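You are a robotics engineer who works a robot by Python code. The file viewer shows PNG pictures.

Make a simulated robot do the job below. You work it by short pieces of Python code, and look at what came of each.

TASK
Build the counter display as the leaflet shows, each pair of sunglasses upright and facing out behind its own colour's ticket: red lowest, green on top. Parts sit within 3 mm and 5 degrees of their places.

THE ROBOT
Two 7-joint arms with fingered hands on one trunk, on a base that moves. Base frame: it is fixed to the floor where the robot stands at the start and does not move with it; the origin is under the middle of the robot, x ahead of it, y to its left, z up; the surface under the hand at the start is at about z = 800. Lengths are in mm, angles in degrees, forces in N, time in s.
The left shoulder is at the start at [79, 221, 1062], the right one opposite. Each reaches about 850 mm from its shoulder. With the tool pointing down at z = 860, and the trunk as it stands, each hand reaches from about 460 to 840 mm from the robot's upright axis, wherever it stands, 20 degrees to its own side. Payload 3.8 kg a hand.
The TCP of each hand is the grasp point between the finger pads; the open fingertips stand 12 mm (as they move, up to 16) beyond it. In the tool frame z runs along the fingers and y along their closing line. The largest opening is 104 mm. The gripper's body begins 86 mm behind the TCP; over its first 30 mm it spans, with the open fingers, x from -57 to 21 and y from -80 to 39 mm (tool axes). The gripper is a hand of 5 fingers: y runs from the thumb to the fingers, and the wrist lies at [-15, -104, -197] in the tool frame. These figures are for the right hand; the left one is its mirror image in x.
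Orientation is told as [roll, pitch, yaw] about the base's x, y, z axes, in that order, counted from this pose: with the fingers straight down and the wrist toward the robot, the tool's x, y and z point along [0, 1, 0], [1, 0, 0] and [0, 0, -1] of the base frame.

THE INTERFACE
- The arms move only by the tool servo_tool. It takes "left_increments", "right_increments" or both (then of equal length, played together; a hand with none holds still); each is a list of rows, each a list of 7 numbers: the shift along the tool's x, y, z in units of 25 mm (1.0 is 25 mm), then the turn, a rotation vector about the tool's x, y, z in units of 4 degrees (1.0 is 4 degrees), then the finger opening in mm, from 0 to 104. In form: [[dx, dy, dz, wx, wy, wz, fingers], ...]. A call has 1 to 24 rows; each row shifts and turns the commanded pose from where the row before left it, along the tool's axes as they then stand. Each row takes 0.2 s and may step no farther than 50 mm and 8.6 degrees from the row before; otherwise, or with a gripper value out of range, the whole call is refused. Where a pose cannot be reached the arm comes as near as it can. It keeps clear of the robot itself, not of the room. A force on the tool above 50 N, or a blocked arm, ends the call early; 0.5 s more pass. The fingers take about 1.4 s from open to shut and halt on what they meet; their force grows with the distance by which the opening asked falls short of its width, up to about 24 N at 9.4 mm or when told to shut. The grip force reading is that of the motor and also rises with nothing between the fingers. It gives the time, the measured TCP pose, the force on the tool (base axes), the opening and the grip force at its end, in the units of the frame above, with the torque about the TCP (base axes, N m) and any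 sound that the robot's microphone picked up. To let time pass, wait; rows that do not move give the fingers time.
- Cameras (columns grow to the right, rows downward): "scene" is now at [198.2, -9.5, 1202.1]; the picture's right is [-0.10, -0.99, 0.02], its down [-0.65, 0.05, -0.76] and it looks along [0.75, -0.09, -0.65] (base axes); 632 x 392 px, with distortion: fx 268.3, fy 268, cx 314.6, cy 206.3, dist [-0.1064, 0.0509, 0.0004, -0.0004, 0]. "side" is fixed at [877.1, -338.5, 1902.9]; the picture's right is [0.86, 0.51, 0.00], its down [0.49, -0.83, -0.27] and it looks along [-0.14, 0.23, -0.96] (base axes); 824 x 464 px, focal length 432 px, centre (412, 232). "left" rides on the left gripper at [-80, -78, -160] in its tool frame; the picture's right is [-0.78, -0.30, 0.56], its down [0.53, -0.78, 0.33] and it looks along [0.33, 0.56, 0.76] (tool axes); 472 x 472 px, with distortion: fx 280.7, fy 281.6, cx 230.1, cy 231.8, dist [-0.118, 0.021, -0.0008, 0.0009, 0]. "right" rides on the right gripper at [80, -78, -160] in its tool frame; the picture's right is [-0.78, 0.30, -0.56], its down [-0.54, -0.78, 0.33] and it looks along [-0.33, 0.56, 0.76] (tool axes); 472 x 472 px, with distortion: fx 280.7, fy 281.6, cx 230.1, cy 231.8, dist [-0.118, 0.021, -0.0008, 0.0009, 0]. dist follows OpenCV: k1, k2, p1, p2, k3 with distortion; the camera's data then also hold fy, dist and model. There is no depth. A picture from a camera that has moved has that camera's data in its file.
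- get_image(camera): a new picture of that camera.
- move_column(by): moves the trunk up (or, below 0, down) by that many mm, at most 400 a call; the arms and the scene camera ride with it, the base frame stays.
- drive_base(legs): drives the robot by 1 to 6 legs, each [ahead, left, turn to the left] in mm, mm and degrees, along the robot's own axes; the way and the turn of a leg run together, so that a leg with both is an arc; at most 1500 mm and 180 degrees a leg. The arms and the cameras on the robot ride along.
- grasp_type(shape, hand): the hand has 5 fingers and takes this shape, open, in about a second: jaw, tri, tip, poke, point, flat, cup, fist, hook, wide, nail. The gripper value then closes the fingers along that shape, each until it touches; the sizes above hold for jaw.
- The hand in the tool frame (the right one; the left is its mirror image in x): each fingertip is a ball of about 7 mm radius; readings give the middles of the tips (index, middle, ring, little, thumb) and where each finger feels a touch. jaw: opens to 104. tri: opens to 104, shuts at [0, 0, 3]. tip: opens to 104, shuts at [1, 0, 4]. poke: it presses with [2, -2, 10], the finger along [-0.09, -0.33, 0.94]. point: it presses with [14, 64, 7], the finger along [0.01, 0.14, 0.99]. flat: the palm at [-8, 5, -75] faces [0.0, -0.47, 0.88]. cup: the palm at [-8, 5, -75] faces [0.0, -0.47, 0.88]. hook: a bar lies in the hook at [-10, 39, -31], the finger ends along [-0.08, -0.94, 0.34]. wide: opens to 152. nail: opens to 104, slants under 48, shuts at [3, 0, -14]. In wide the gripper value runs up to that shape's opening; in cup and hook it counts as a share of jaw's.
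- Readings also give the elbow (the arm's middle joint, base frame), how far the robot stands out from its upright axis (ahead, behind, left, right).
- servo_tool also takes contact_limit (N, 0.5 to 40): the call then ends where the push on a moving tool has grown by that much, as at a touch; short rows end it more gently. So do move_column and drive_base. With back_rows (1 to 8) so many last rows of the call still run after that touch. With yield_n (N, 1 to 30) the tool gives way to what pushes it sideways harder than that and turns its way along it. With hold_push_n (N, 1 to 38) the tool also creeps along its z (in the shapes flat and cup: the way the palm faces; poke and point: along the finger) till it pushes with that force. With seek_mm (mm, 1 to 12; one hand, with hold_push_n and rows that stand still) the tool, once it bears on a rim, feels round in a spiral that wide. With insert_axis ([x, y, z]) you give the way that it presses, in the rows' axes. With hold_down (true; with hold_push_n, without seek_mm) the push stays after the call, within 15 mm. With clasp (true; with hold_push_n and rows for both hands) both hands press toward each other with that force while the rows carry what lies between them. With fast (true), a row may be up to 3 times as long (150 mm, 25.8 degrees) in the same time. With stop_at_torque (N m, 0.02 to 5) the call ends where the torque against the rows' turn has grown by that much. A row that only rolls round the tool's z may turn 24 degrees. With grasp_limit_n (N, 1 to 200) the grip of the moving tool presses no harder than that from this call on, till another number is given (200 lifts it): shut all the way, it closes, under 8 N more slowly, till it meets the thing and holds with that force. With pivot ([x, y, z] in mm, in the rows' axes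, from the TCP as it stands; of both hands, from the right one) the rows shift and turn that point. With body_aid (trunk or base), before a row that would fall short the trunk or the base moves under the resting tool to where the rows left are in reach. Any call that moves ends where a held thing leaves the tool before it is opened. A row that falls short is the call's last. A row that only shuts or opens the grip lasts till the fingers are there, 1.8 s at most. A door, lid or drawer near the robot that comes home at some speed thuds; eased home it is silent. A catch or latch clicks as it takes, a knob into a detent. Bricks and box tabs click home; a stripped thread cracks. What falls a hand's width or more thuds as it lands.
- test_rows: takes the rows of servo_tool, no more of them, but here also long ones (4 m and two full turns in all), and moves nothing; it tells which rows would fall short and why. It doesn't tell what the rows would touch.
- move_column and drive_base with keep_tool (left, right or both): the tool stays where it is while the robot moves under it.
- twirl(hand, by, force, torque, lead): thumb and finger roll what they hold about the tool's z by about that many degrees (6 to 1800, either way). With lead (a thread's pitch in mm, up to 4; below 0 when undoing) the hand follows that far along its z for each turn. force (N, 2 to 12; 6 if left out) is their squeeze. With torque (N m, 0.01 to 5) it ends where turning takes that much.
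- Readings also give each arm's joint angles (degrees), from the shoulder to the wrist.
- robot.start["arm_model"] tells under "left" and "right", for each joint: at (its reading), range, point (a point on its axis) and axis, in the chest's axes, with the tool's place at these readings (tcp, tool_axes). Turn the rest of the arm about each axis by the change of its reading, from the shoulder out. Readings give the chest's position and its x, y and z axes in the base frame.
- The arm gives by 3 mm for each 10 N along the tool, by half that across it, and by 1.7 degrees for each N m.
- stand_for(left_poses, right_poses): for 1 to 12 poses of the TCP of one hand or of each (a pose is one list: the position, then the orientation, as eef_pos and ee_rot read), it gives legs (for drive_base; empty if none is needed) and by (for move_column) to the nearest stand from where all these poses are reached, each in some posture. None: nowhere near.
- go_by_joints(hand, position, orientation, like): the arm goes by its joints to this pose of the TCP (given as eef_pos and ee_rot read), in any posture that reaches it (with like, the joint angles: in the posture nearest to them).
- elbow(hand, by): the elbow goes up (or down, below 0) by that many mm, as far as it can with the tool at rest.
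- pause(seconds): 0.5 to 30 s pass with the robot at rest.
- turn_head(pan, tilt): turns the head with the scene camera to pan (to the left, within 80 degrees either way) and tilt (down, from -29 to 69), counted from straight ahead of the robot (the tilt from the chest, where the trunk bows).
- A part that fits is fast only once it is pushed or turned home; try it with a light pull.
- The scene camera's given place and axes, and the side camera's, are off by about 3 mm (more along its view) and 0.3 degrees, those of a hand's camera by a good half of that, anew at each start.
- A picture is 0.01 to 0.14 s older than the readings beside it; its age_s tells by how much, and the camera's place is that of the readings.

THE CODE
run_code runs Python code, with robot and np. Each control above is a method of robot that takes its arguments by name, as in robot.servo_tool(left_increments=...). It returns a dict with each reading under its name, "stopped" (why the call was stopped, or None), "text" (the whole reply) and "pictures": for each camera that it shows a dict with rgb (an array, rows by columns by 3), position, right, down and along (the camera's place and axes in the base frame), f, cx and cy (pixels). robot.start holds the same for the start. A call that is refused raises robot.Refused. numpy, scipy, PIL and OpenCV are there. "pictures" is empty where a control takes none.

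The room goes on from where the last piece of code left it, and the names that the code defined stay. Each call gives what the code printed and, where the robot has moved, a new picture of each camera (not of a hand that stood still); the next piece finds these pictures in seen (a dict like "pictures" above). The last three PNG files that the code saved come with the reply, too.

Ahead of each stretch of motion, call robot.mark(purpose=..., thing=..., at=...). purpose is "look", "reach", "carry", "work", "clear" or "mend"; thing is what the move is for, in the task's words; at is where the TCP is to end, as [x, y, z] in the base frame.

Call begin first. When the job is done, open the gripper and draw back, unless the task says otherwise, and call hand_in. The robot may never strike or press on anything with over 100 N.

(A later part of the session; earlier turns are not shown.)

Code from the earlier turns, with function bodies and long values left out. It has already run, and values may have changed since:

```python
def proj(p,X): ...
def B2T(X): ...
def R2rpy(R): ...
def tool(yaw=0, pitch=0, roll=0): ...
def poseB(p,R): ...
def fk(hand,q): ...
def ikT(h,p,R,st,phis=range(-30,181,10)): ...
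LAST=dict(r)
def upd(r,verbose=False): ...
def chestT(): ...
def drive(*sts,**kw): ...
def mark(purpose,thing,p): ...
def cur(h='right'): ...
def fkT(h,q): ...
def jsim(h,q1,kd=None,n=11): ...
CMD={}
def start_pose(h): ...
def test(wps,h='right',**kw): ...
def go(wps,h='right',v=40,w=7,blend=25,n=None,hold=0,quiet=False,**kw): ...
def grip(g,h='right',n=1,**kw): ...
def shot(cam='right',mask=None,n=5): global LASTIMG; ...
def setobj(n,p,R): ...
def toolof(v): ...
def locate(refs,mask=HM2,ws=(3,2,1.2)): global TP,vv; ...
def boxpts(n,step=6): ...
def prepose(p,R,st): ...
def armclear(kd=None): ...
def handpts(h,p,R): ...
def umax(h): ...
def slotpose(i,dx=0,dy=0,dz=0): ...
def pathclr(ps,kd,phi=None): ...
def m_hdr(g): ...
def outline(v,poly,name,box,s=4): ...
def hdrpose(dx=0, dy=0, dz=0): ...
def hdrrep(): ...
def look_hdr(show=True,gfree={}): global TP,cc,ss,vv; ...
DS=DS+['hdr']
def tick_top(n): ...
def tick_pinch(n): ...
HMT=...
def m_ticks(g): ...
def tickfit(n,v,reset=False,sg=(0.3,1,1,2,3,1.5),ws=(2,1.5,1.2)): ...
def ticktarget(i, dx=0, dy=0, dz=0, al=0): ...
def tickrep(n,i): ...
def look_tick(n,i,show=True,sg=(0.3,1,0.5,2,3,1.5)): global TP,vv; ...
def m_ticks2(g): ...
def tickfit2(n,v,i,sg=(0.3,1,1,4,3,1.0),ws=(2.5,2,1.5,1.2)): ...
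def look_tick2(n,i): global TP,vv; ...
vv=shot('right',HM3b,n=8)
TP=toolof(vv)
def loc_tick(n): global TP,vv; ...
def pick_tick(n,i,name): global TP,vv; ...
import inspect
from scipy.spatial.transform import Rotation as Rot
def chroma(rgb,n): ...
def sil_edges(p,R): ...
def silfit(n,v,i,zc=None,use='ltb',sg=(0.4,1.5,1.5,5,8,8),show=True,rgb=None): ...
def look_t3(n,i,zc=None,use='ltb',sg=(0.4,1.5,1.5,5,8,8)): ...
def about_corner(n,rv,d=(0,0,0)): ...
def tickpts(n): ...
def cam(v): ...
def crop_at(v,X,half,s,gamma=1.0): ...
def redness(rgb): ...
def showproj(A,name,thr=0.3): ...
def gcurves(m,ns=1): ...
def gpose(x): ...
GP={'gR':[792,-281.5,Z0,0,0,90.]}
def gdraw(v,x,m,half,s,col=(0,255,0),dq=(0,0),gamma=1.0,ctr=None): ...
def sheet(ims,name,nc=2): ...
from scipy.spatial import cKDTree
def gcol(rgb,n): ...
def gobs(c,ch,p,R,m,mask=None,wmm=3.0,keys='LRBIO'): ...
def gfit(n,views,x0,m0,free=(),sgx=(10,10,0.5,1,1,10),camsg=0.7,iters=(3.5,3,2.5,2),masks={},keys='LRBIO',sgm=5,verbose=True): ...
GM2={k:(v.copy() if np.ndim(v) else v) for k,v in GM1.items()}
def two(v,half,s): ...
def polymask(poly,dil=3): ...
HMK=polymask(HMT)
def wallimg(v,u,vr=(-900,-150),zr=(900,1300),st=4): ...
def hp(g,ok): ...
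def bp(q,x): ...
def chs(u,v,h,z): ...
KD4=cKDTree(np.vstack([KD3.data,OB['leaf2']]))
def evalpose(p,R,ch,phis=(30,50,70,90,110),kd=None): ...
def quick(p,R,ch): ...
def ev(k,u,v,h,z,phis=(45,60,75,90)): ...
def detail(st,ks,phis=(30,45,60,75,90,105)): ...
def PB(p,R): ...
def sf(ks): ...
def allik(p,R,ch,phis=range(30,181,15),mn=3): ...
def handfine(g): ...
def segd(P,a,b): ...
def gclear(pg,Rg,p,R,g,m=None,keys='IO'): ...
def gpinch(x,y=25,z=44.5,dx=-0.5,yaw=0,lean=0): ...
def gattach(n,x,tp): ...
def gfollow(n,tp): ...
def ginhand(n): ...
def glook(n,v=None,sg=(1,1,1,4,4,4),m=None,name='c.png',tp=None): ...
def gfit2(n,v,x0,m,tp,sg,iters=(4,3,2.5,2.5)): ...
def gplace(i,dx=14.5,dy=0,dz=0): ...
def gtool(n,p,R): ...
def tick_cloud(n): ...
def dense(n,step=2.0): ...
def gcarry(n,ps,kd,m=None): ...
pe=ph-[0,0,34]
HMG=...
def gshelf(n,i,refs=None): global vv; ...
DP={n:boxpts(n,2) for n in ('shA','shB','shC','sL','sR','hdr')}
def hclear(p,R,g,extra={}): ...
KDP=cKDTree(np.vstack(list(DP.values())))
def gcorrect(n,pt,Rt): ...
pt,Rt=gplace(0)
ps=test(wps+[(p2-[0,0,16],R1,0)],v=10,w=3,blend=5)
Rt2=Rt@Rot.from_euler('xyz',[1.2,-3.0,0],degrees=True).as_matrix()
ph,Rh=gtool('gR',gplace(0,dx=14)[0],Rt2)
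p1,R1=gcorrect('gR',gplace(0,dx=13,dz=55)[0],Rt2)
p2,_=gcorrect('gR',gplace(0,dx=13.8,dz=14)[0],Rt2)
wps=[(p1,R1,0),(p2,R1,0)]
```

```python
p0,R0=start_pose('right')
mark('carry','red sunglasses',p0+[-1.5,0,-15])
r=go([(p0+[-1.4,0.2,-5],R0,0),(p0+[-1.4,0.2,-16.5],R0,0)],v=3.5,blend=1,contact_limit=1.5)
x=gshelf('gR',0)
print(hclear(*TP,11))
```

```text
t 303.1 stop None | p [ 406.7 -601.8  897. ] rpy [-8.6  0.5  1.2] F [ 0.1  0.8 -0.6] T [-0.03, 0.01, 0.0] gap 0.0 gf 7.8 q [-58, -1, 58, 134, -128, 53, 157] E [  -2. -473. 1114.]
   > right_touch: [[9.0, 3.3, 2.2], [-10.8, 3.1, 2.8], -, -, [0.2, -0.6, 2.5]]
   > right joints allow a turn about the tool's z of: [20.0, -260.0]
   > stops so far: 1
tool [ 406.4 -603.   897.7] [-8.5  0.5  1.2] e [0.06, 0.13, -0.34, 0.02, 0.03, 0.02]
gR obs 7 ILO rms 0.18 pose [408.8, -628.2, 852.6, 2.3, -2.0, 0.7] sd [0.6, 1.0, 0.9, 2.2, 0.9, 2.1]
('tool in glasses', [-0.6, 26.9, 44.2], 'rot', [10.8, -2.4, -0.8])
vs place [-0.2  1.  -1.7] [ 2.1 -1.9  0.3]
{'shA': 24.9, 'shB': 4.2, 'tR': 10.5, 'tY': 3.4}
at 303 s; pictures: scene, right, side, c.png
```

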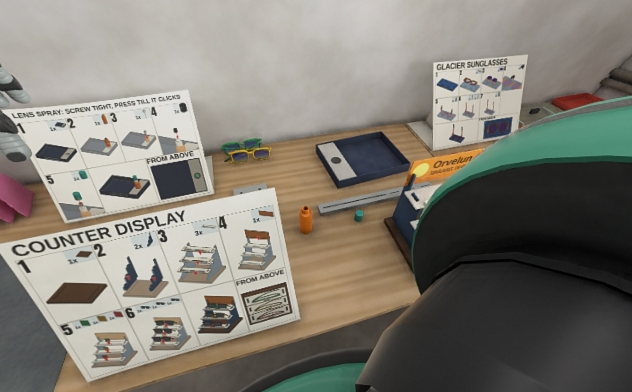

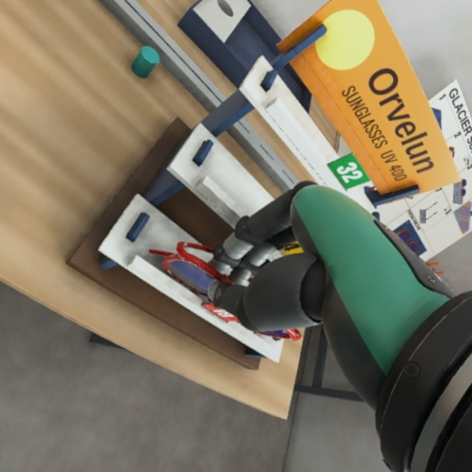

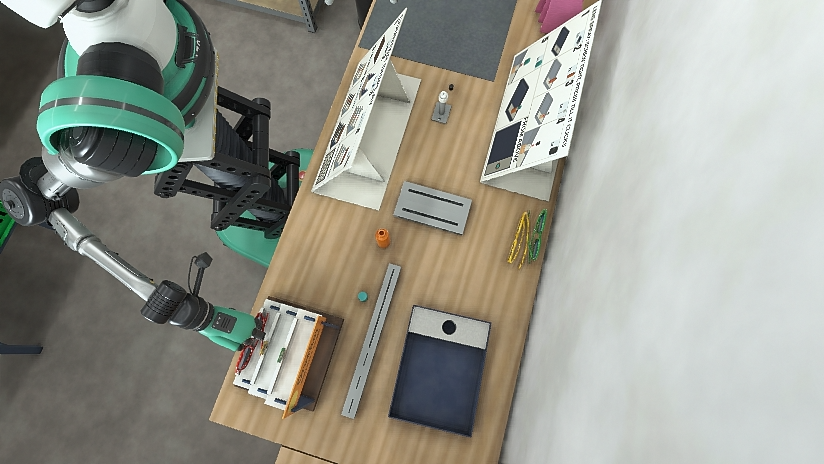

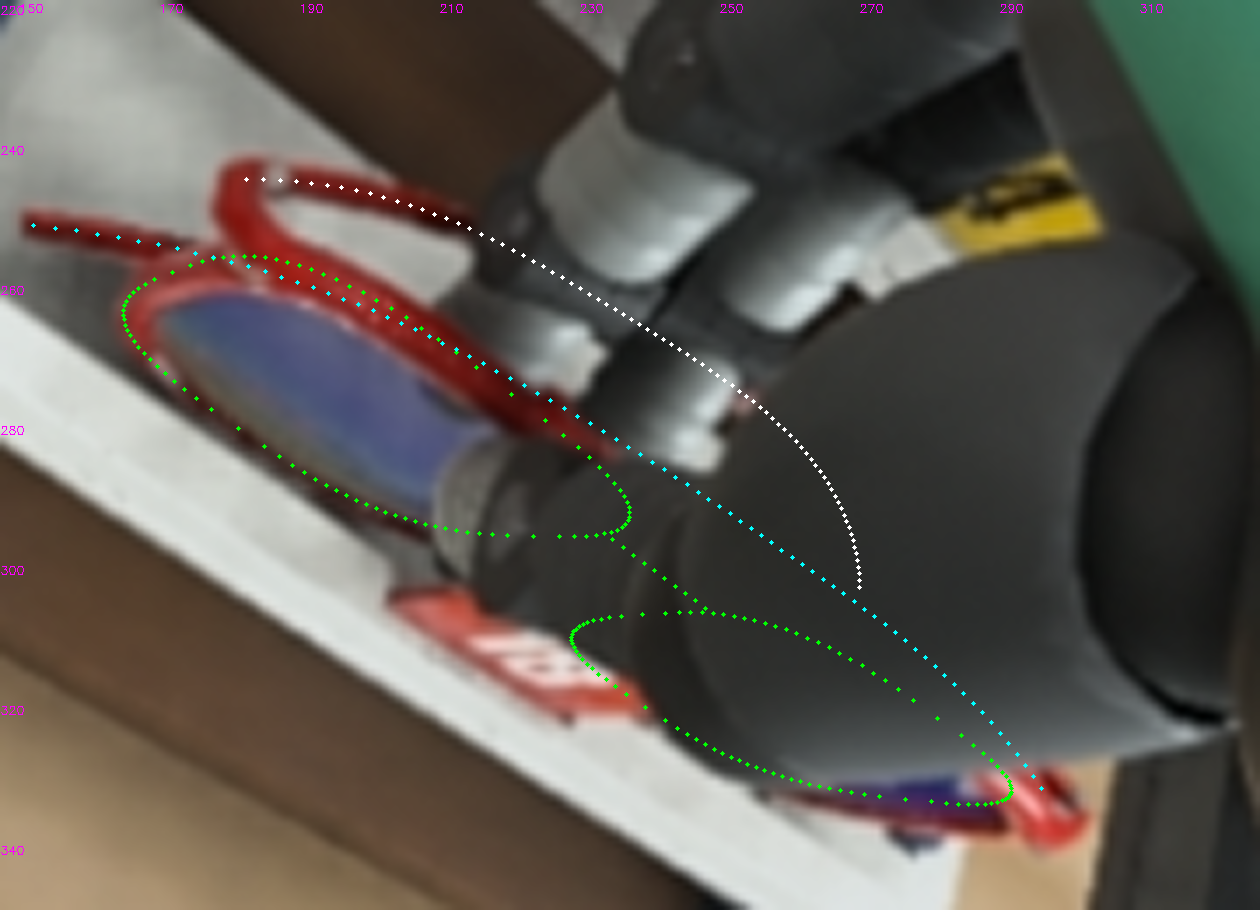

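```python
mark('clear','red sunglasses',cur()[0]+[-3,0,60])
r=grip(10,n=2)
locate(DS,HMG)
pt,Rt=gplace(0); x0=np.r_[pt+[0,0.5,0],0,0,0.5]
x,_,dq=gfit('gR',[vv],x0,GM2,sgx=(3,3,0.7,0.5,2,2),camsg=0.05,masks={0:HMK},iters=(4,3,2.5))
pg,Rg=gpose(x); print('vs place',(Rt.T@(pg-pt)).round(1),'tool in glasses',Rg.T@(TP[0]-pg)); print(gclear(pg,Rg,*TP,10,keys='IOL'))
sheet([gdraw(vv,x,GM2,(90,65),7)],'c.png',nc=1)
```

```text
t 304.8 stop None | p [ 406.7 -601.7  897.1] rpy [-8.6  0.5  1.2] F [ 0.5 -0.2  0.3] T [0.0, -0.02, -0.03] gap 8.7 gf 0.0 q [-58, -2, 58, 134, -128, 53, 157] E [  -2. -473. 1114.]
   > right_mean force: [-0.13, -0.01, -0.27]
   > right joints allow a turn about the tool's z of: [20.0, -260.0]
   > stops so far: 1
   tips [[9.4, 12.3, 4.0], [-9.5, 12.0, 3.5], [-24.9, -5.7, -57.1], [-37.5, -8.3, -62.8], [0.3, -13.1, 3.1]]
tool [ 406.4 -602.9  897.8] [-8.6  0.5  1.2] e [-0.02, 0.15, -0.37, 0.02, 0.01, 0.03]
gR obs [8] rms 0.33 pose [408.68, -628.7, 854.32, 0.06, -0.69, 0.79] sd [1.27, 1.5, 0.69, 0.5, 0.88, 1.55] dq [[-0.0, -0.0]]
vs place [-0.3  0.5  0. ] tool in glasses [-1.4 25.8 43.4]
{'I': np.float64(8.2), 'O': np.float64(-0.5), 'L': np.float64(1.7)}
at 305 s; pictures: scene, right, side, c.png
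```

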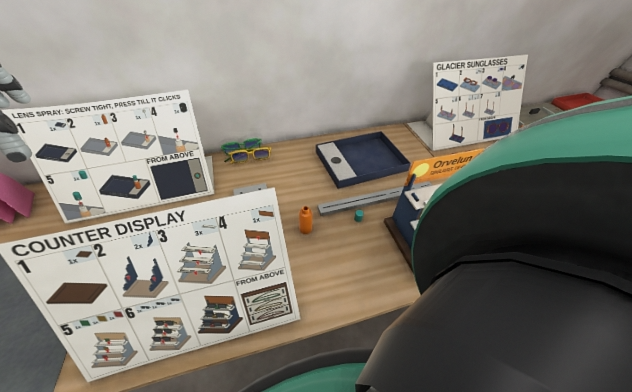

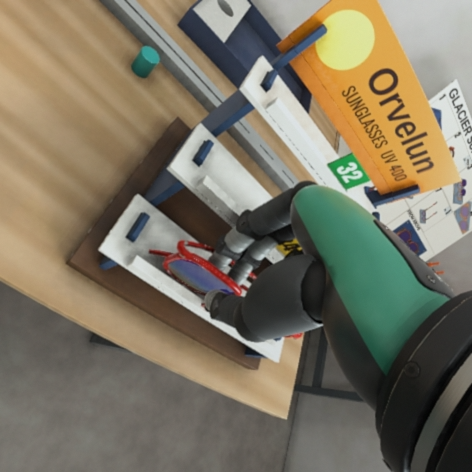

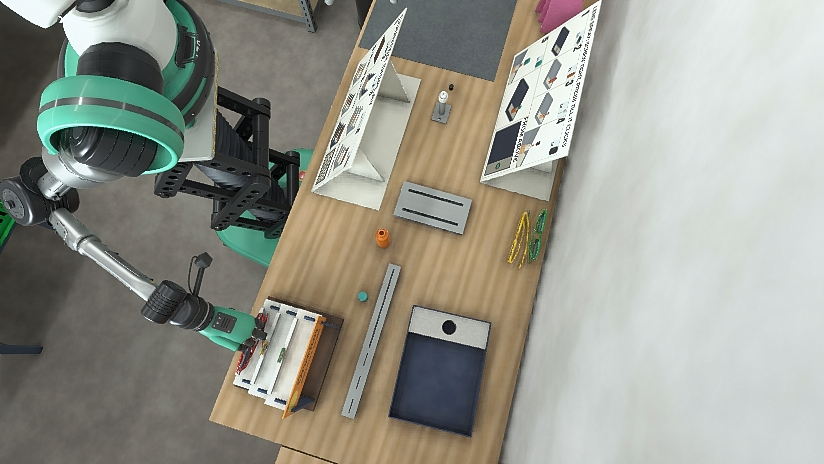

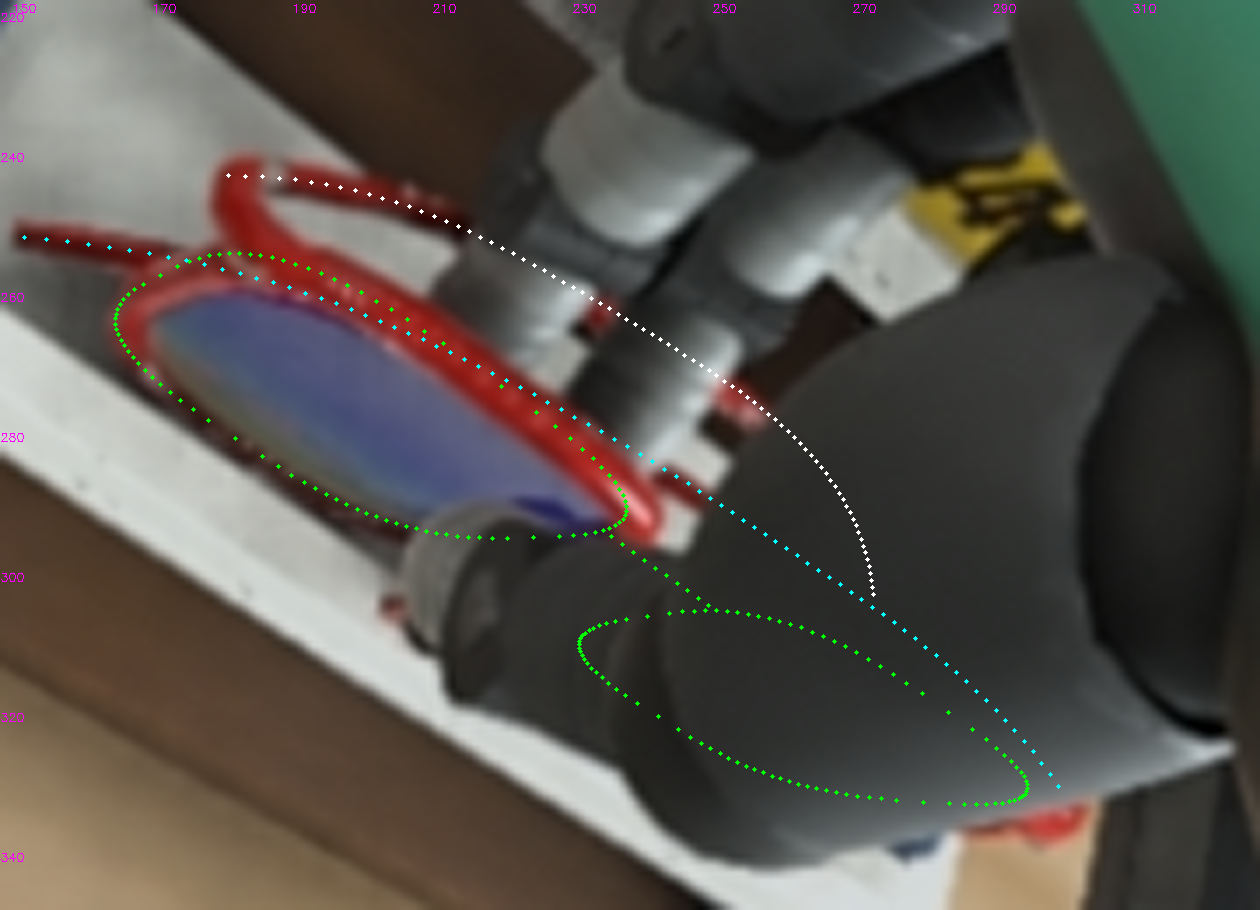

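```python
p0,R0=start_pose('right')
wps=[(p0+[0.8,0,14],R0,10),(p0+[0,-4,40],R0,10),(p0+[8,-14,95],tool(0,0),12)]
ps=test(wps,v=16,w=4,blend=6)
print([hclear(p+TP[0]-p0,R,g) for p,R,g in ps[:5]])
r=go(wps,v=16,w=4,blend=6)
locate(DS,HMT)
vGR=vv
x,_,dq=gfit('gR',[vv],x,GM2,sgx=(3,3,0.7,0.5,2,2),camsg=0.05,masks={0:HMK},iters=(4,3,2.5))
pg,Rg=gpose(x); print('vs place',(Rt.T@(pg-pt)).round(1)); GP['gR']=x
sheet([gdraw(vv,x,GM2,(90,65),7)],'c.png',nc=1)
```

```text
8 rows: every row is in reach
[{'shB': 8.0, 'tR': 16.0, 'tY': 4.7}, {'shB': 14.8, 'tY': 11.4}, {'tY': 19.0}, {}, {}]
t 306.7 stop None | p [ 413.6 -615.5  992.6] rpy [-0.1  0.3 -0. ] F [-0.3  0.4  1.9] T [0.01, 0.02, 0.01] gap 10.5 gf 0.1 q [-48, 3, 78, 136, -112, 78, 159] E [  34. -491. 1084.]
   > right joints allow a turn about the tool's z of: [20.0, -130.0]
   > stops so far: 1
tool [ 414.1 -616.   992.5] [0.  0.3 0.2] e [-0.35, 0.0, -0.45, -0.03, 0.13, 0.02]
gR obs [51] rms 0.31 pose [409.3, -628.05, 854.45, 0.04, -2.77, 0.59] sd [0.36, 0.92, 0.71, 0.49, 0.56, 0.3] dq [[0.0, -0.0]]
vs place [0.3 1.2 0.1]
at 307 s; pictures: scene, right, side, c.png
```

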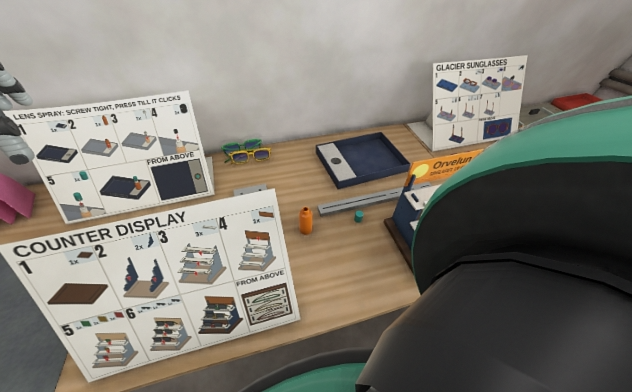

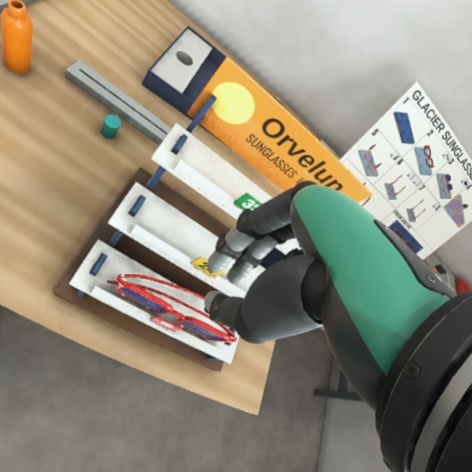

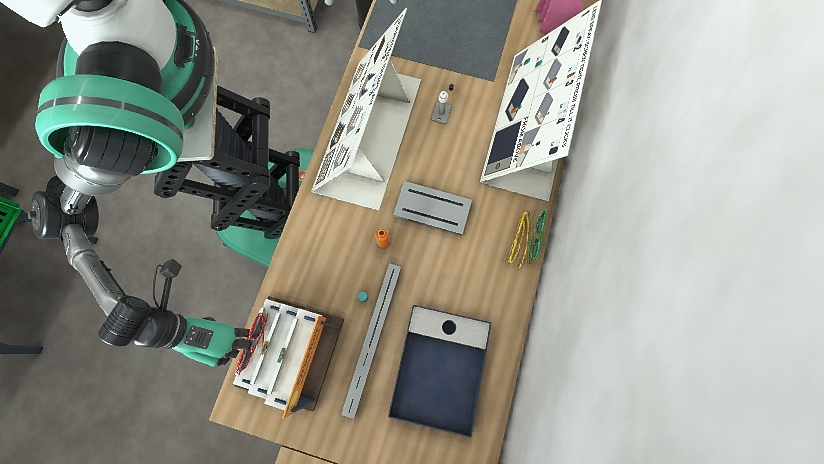

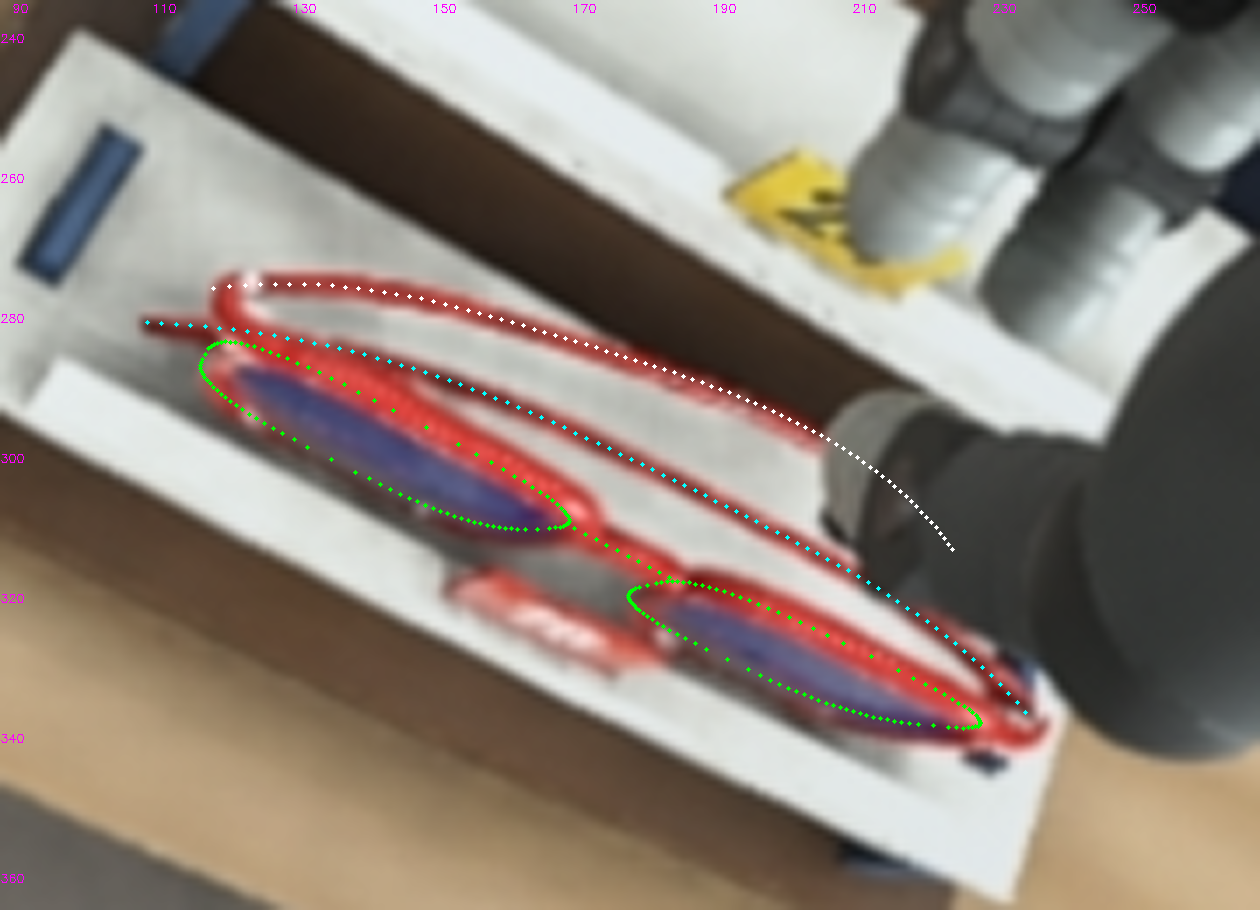

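```python
x,_,dq=gfit('gR',[vv],np.r_[x[:3],0,0,x[5]],GM2,sgx=(3,3,0.5,0.3,0.3,2),camsg=0.05,masks={0:HMK},iters=(4,3,2.5)); GP['gR']=x
print('vs place',(Rt.T@(gpose(x)[0]-pt)).round(1))
PS=(108,-225,61,0)
pp,Rp=prepose(np.array([850,-265,1070.]),tool(-2,3),PS); print(pp,R2rpy(Rp))
p0,R0=start_pose('right')
wps=[(np.array([480,-625,1060.]),tool(-5,0),12),(np.array([570,-645,1085.]),tool(-22,0),12),(pp,Rp,12)]
ps=test(wps,v=40,blend=50); pathclr(ps,KD4)
detail((108,-225,61,1276),('pickY','pickG',([850,-265,1070],tool(-2,3))))
```

```text
gR obs [54] rms 0.36 pose [408.75, -628.4, 854.66, 0.01, -1.76, 0.48] sd [0.32, 0.85, 0.56, 0.3, 0.52, 0.31] dq [[0.0, -0.0]]
vs place [-0.3  0.8  0.4]
[ 663.2 -670.7 1070. ] [  0.   -3.  -41.6]
10 rows: right hand would fall short: row 7, 8, 9, 10 (row 7: joint 5, 7 at its end (1 is at the shoulder); short by 20.0 mm and 4.0 degrees; another posture of the arm reaches the last pose; with body_aid the robot looks for a place from which the rows are in reach)
hand,arm,margin [(88, 288, 8), (85, 284, 8), (77, 278, 8), (70, 267, 9), (68, 253, 11), (71, 239, 14), (74, 223, 18), (80, 205, 24), (82, 194, 5), (85, 189, 7)]
== (108, -225, 61, 1276) S [ 312. -317. 1276.]
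   pickY 585 [(30, 49, 25), (45, 49, 46), (60, 49, 66), (75, 49, 84), (90, 49, 99), (105, 49, 112)] [[20, 52, -10, 51, 20, -49, 54], [24, 59, -26, 51, 29, -46, 61]]
   pickG 604 [(30, 37, 23), (45, 37, 39), (60, 37, 54), (75, 37, 67), (90, 37, 77), (105, 37, 86)] [[22, 50, -10, 39, 2, -29, 64], [25, 55, -26, 39, 7, -28, 74]]
    426 [(30, 20, 72), (45, 24, 53), (60, 31, 72), (75, 9, 118)] [[-34, 59, 54, 105, 37, -84, 47], [-56, 65, 66, 105, 46, -77, 56]]
at 307 s; pictures: scene, side
```

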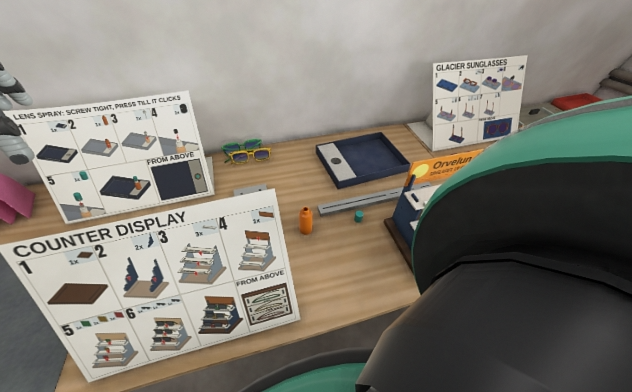

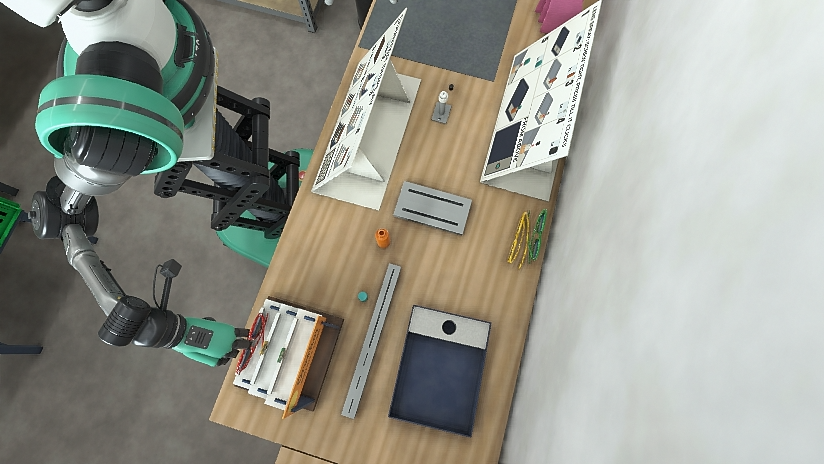

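```python
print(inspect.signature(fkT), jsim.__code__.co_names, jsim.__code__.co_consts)
q0=np.array(LAST['right_joint angles']); ch=chestT()
def jpath(q0,q1,n=21,g=12,kd=None,verbose=True):
    out=[]; P_=[]
    for a in np.linspace(0,1,n):
        q=q0+(q1-q0)*a; r_=fk('right',q); p,R=r_[0],r_[1]; pts=r_[2]
        p=ch[0]+ch[1]@p; R=ch[1]@R; P_.append((p,R,g))
    return P_
print([np.shape(a) for a in fk('right',q0)])
P_=jpath(q0,q0,2); print(P_[0][0],cur()[0])
for x_ in ikT('right',pp,Rp,ch,phis=[30,45,60,75]):
    if x_[1][5]<0 and x_[2]>5:
        q1=np.array(x_[1]); P_=jpath(q0,q1)
        dev=max(segd(np.array([p]),P_[0][0],P_[-1][0])[0] for p,R,g in P_)
        hc=[]
        for p,R,g in P_:
            X,rr=handpts('right',p,R); d1=(KD4.query(X)[0]-rr).min(); d2=KD4.query(p)[0]-12; hc.append(int(min(d1,d2)))
        print(x_[0],q1.round().tolist(),round(x_[2]),'dev',round(dev),'clr',hc); print([p.round().astype(int).tolist() for p,R,g in P_[::2]])
```

```text
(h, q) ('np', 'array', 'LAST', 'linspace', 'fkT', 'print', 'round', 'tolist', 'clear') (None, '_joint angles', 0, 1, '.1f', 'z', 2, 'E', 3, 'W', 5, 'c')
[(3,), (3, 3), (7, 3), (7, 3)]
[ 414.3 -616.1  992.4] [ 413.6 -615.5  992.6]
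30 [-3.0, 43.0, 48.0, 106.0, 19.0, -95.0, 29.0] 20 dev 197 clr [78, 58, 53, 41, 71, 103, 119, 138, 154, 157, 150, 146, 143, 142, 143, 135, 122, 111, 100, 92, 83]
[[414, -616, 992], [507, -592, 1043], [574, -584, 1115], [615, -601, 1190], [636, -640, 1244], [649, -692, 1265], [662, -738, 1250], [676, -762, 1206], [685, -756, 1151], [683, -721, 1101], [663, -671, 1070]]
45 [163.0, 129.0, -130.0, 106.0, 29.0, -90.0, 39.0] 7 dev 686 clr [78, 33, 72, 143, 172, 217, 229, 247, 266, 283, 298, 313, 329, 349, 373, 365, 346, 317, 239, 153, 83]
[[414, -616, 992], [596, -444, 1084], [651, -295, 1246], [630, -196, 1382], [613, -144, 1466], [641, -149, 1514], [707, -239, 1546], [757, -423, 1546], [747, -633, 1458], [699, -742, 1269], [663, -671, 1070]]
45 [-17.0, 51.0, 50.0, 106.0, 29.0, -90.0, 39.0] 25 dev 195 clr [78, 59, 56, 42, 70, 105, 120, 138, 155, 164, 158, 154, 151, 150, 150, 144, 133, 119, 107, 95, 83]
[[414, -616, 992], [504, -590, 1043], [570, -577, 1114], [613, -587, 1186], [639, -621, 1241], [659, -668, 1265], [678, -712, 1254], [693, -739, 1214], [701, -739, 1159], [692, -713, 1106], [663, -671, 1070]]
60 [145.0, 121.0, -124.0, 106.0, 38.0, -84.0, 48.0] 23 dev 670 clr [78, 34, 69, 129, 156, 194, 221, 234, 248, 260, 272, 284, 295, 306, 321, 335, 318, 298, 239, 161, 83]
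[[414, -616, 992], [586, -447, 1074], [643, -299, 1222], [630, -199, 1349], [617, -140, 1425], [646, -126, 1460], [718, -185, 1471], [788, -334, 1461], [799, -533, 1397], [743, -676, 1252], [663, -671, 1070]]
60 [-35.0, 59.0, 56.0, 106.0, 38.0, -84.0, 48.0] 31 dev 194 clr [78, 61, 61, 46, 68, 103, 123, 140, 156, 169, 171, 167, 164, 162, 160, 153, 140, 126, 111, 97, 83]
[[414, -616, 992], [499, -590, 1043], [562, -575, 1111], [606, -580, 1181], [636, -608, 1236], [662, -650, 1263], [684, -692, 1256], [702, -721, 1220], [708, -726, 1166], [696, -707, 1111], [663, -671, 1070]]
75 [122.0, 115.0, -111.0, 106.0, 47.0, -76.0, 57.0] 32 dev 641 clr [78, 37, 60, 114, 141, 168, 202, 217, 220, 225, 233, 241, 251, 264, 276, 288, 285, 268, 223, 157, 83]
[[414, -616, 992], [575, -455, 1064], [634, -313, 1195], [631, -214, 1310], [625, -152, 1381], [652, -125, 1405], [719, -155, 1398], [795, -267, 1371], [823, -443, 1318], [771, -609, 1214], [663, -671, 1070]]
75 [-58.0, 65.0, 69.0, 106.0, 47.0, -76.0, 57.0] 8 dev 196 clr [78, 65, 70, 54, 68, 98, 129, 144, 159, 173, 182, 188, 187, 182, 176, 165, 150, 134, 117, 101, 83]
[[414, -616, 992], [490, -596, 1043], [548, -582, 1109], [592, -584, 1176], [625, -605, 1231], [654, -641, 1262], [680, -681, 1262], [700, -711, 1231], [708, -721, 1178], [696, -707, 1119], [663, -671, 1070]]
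at 307 s; pictures: none, as the robot has not moved
```

```python
q1=[x_[1] for x_ in ikT('right',pp,Rp,ch,phis=[60]) if x_[1][5]<0 and x_[1][1]<90][0]; print(np.round(q1))
mark('reach','yellow sunglasses',np.array([850,-265,1070.]))
a=poseB(pp,Rp)
try:
    r=robot.go_by_joints(hand='right',position=a[:3],orientation=a[3:],like=[float(z) for z in q1]); upd(r); CMD.pop('right',None)
    print(r['stopped'],cur()[0],R2rpy(cur()[1]),r['right_joint angles'],r['right_ft_force'])
except robot.Refused as e: print('refused',e)
```

```text
[-35.  59.  56. 106.  38. -84.  48.]
None [ 663.6 -671.5 1069.4] [ -0.1  -2.9 -41.5] [-31.3, 57.7, 54.8, 105.6, 37.1, -84.9, 46.3] [0.8, 0.7, 0.0]
at 311 s; pictures: scene, right, side
```

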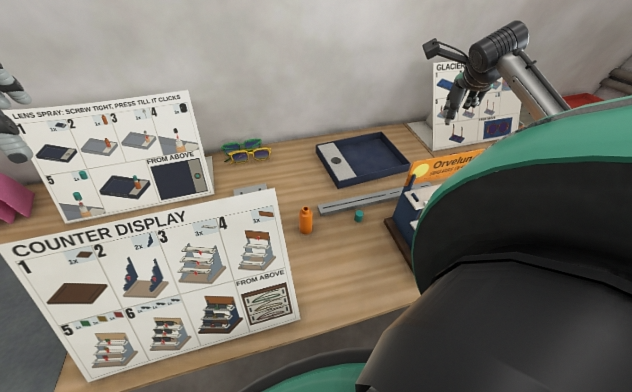

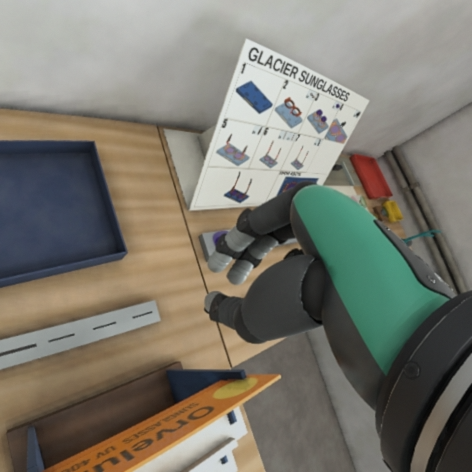

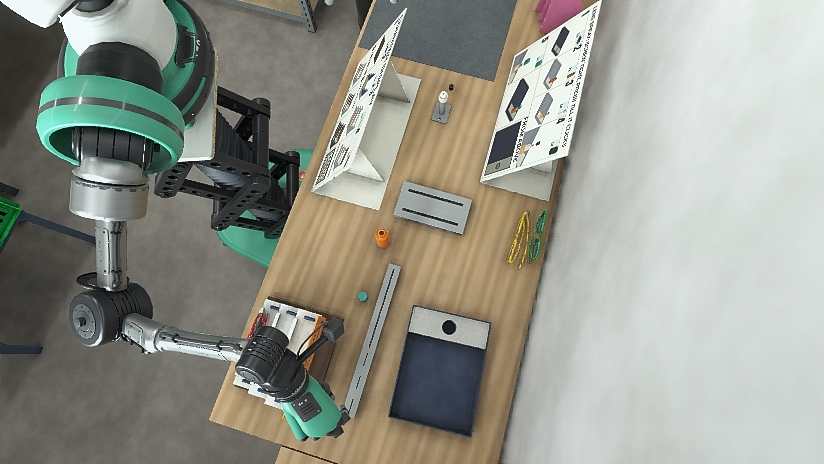

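```python
print(B2T(np.array(LAST['right_elbow'])))
mark('reach','yellow sunglasses',np.array([850,-265,1070.]))
r=drive(PS); CMD.pop('right',None)
print([k for k in r if 'leant' in k or 'stopped' in k] if r else '',cur()[0],R2rpy(cur()[1]),chestT()[0]); armclear(KD4)
vYa=shot('right',HMT,8); sc2_=shot('scene',None,6)
```

```text
[ 261.6 -629.  1149.2]
legs [[-46. -39.  40.]] stopped None stance [ 112.3 -227.4   61.5    0. ]
['stopped'] [ 852.  -265.7 1069.2] [ 0.1 -3.  -1.9] [ 102.8 -244.  1275.2]
at 313 s; pictures: scene, right, left, side
```

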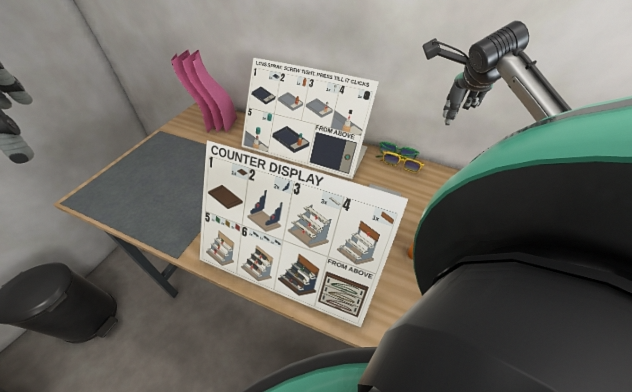

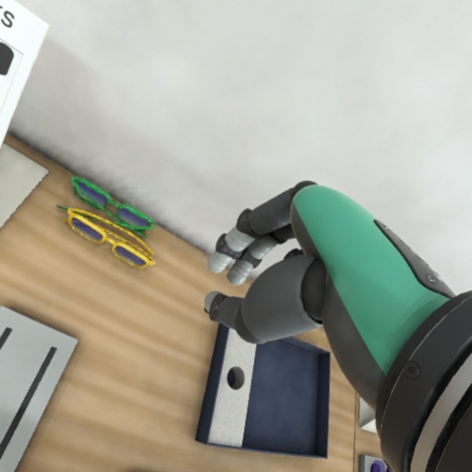

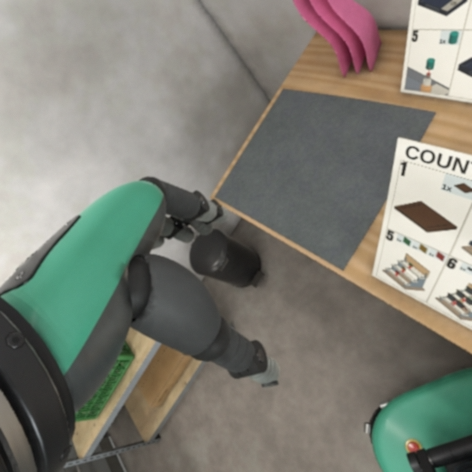

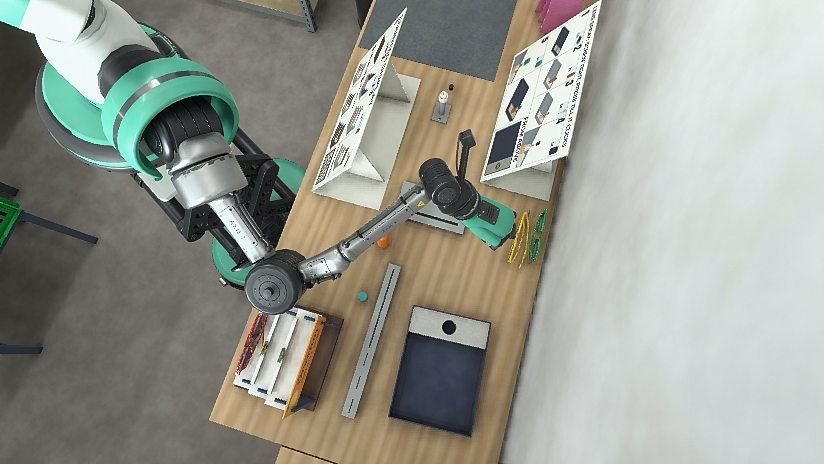

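```python
xY,_,_=gfit('gY',[vYa],np.r_[GP['gY'][:2],804.0,0,0,GP['gY'][5]],GM2,sgx=(10,10,1,0.3,1,5),camsg=0.05,iters=(6,4,3,2.5))
xG,_,_=gfit('gG',[vYa],np.r_[GP['gG'][:2],804.0,0,0,GP['gG'][5]],GM2,sgx=(10,10,1,0.3,1,5),camsg=0.05,iters=(6,4,3,2.5))
ctr=proj(vYa.c(),np.array([[975,-180,825.]]))[0]
a=gdraw(vYa,xY,GM2,(56,54),8,col=(255,0,0),ctr=ctr); b=gdraw(vYa,xG,GM2,(56,54),8,col=(255,0,255),ctr=ctr)
sheet([a,b],'c.png')
```

```text
gY obs [59] rms 0.34 pose [943.05, -195.44, 803.7, 0.05, -0.27, -2.7] sd [0.53, 0.4, 0.99, 0.31, 0.74, 0.34] dq [[-0.0, 0.0]]
gG obs [38] rms 0.27 pose [999.32, -172.42, 803.89, 0.01, 1.1, 180.66] sd [0.79, 0.78, 0.99, 0.3, 0.88, 0.34] dq [[-0.0, -0.0]]
at 313 s; pictures: c.png
```

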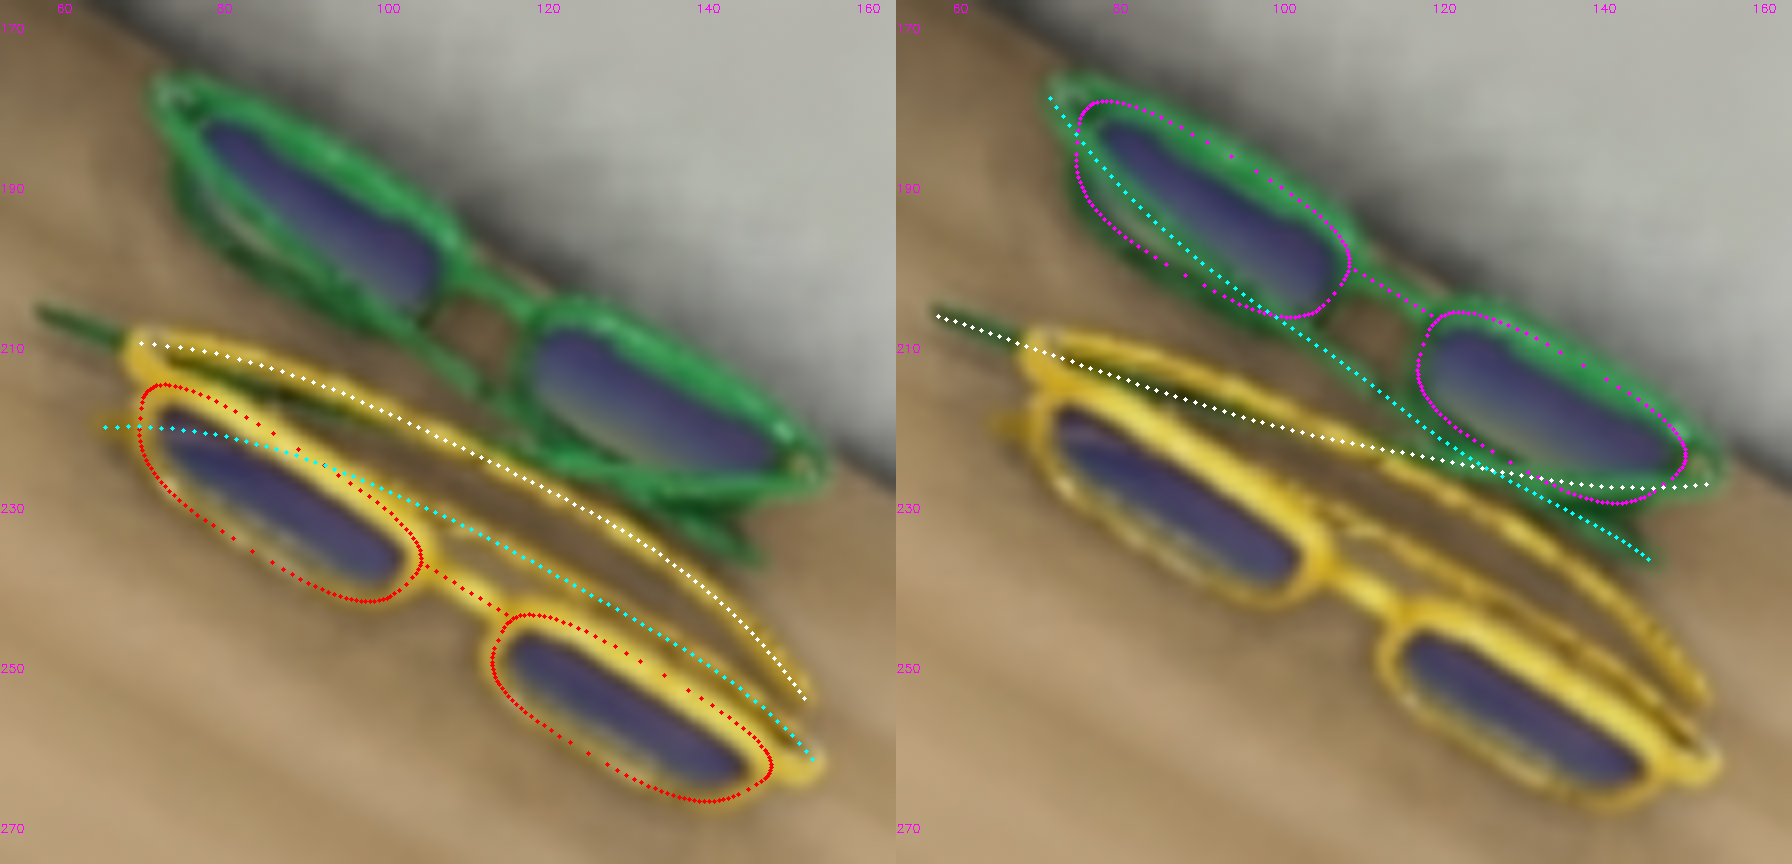

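```python
GP['gY']=xY; GP['gG']=xG
wall=np.array([[1039,v,z] for v in range(-500,100,6) for z in range(800,1300,6)],float)
KD5=cKDTree(np.vstack([KD4.data,wall]))
pp,Rp=gpinch(xY,y=25,z=44.5,dx=-0.3); print(pp,R2rpy(Rp))
wps=[(pp+[-20,-12,110],Rp,12),(pp+[0,0,30],Rp,12)]
ps=test(wps+[(pp,Rp,12)],v=38,blend=40); pathclr(ps,KD5)
mark('reach','yellow sunglasses',pp)
r=go(wps,v=34,blend=40); armclear(KD5)
vYb=shot('right',HMT,8)
x,_,dq=gfit('gY',[vYb],xY,GM2,sgx=(10,10,1.0,0.3,0.3,1),camsg=0.05,masks={0:HMK},iters=(5,4,3,2.5))
print(gpinch(x,dx=-0.3)[0],toolof(vYb)[0],cur()[0])
sheet([gdraw(vYb,x,GM2,(80,60),8,col=(255,0,0))],'c.png',nc=1)
```

```text
[ 943.9 -170.5  848.2] [ 0.   0.  -2.7]
9 rows: every row is in reach
hand,arm,margin [(130, 71, 11), (115, 69, 21), (97, 73, 36), (79, 83, 41), (64, 97, 46), (54, 107, 51), (46, 86, 55), (44, 74, 50), (42, 67, 48)]
t 315.2 stop None | p [ 941.  -171.3  877.3] rpy [ 0.   0.  -2.5] F [-0.3 -0.8  0.7] T [-0.05, -0.02, 0.03] gap 10.2 gf 0.1 q [22, 60, -14, 57, 32, -56, 53] E [ 572. -369. 1141.]
   > right joints allow a turn about the tool's z of: [40.0, -60.0]
   > stops so far: 1
gY obs [23] rms 0.24 pose [944.41, -195.72, 803.16, 0.08, -0.45, -3.14] sd [0.44, 0.74, 1.06, 0.3, 0.34, 0.51] dq [[-0.0, -0.0]]
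[ 945.5 -170.7  847.7] [ 942.4 -172.9  877.2] [ 941.  -171.3  877.3]
at 315 s; pictures: scene, right, side, c.png
```

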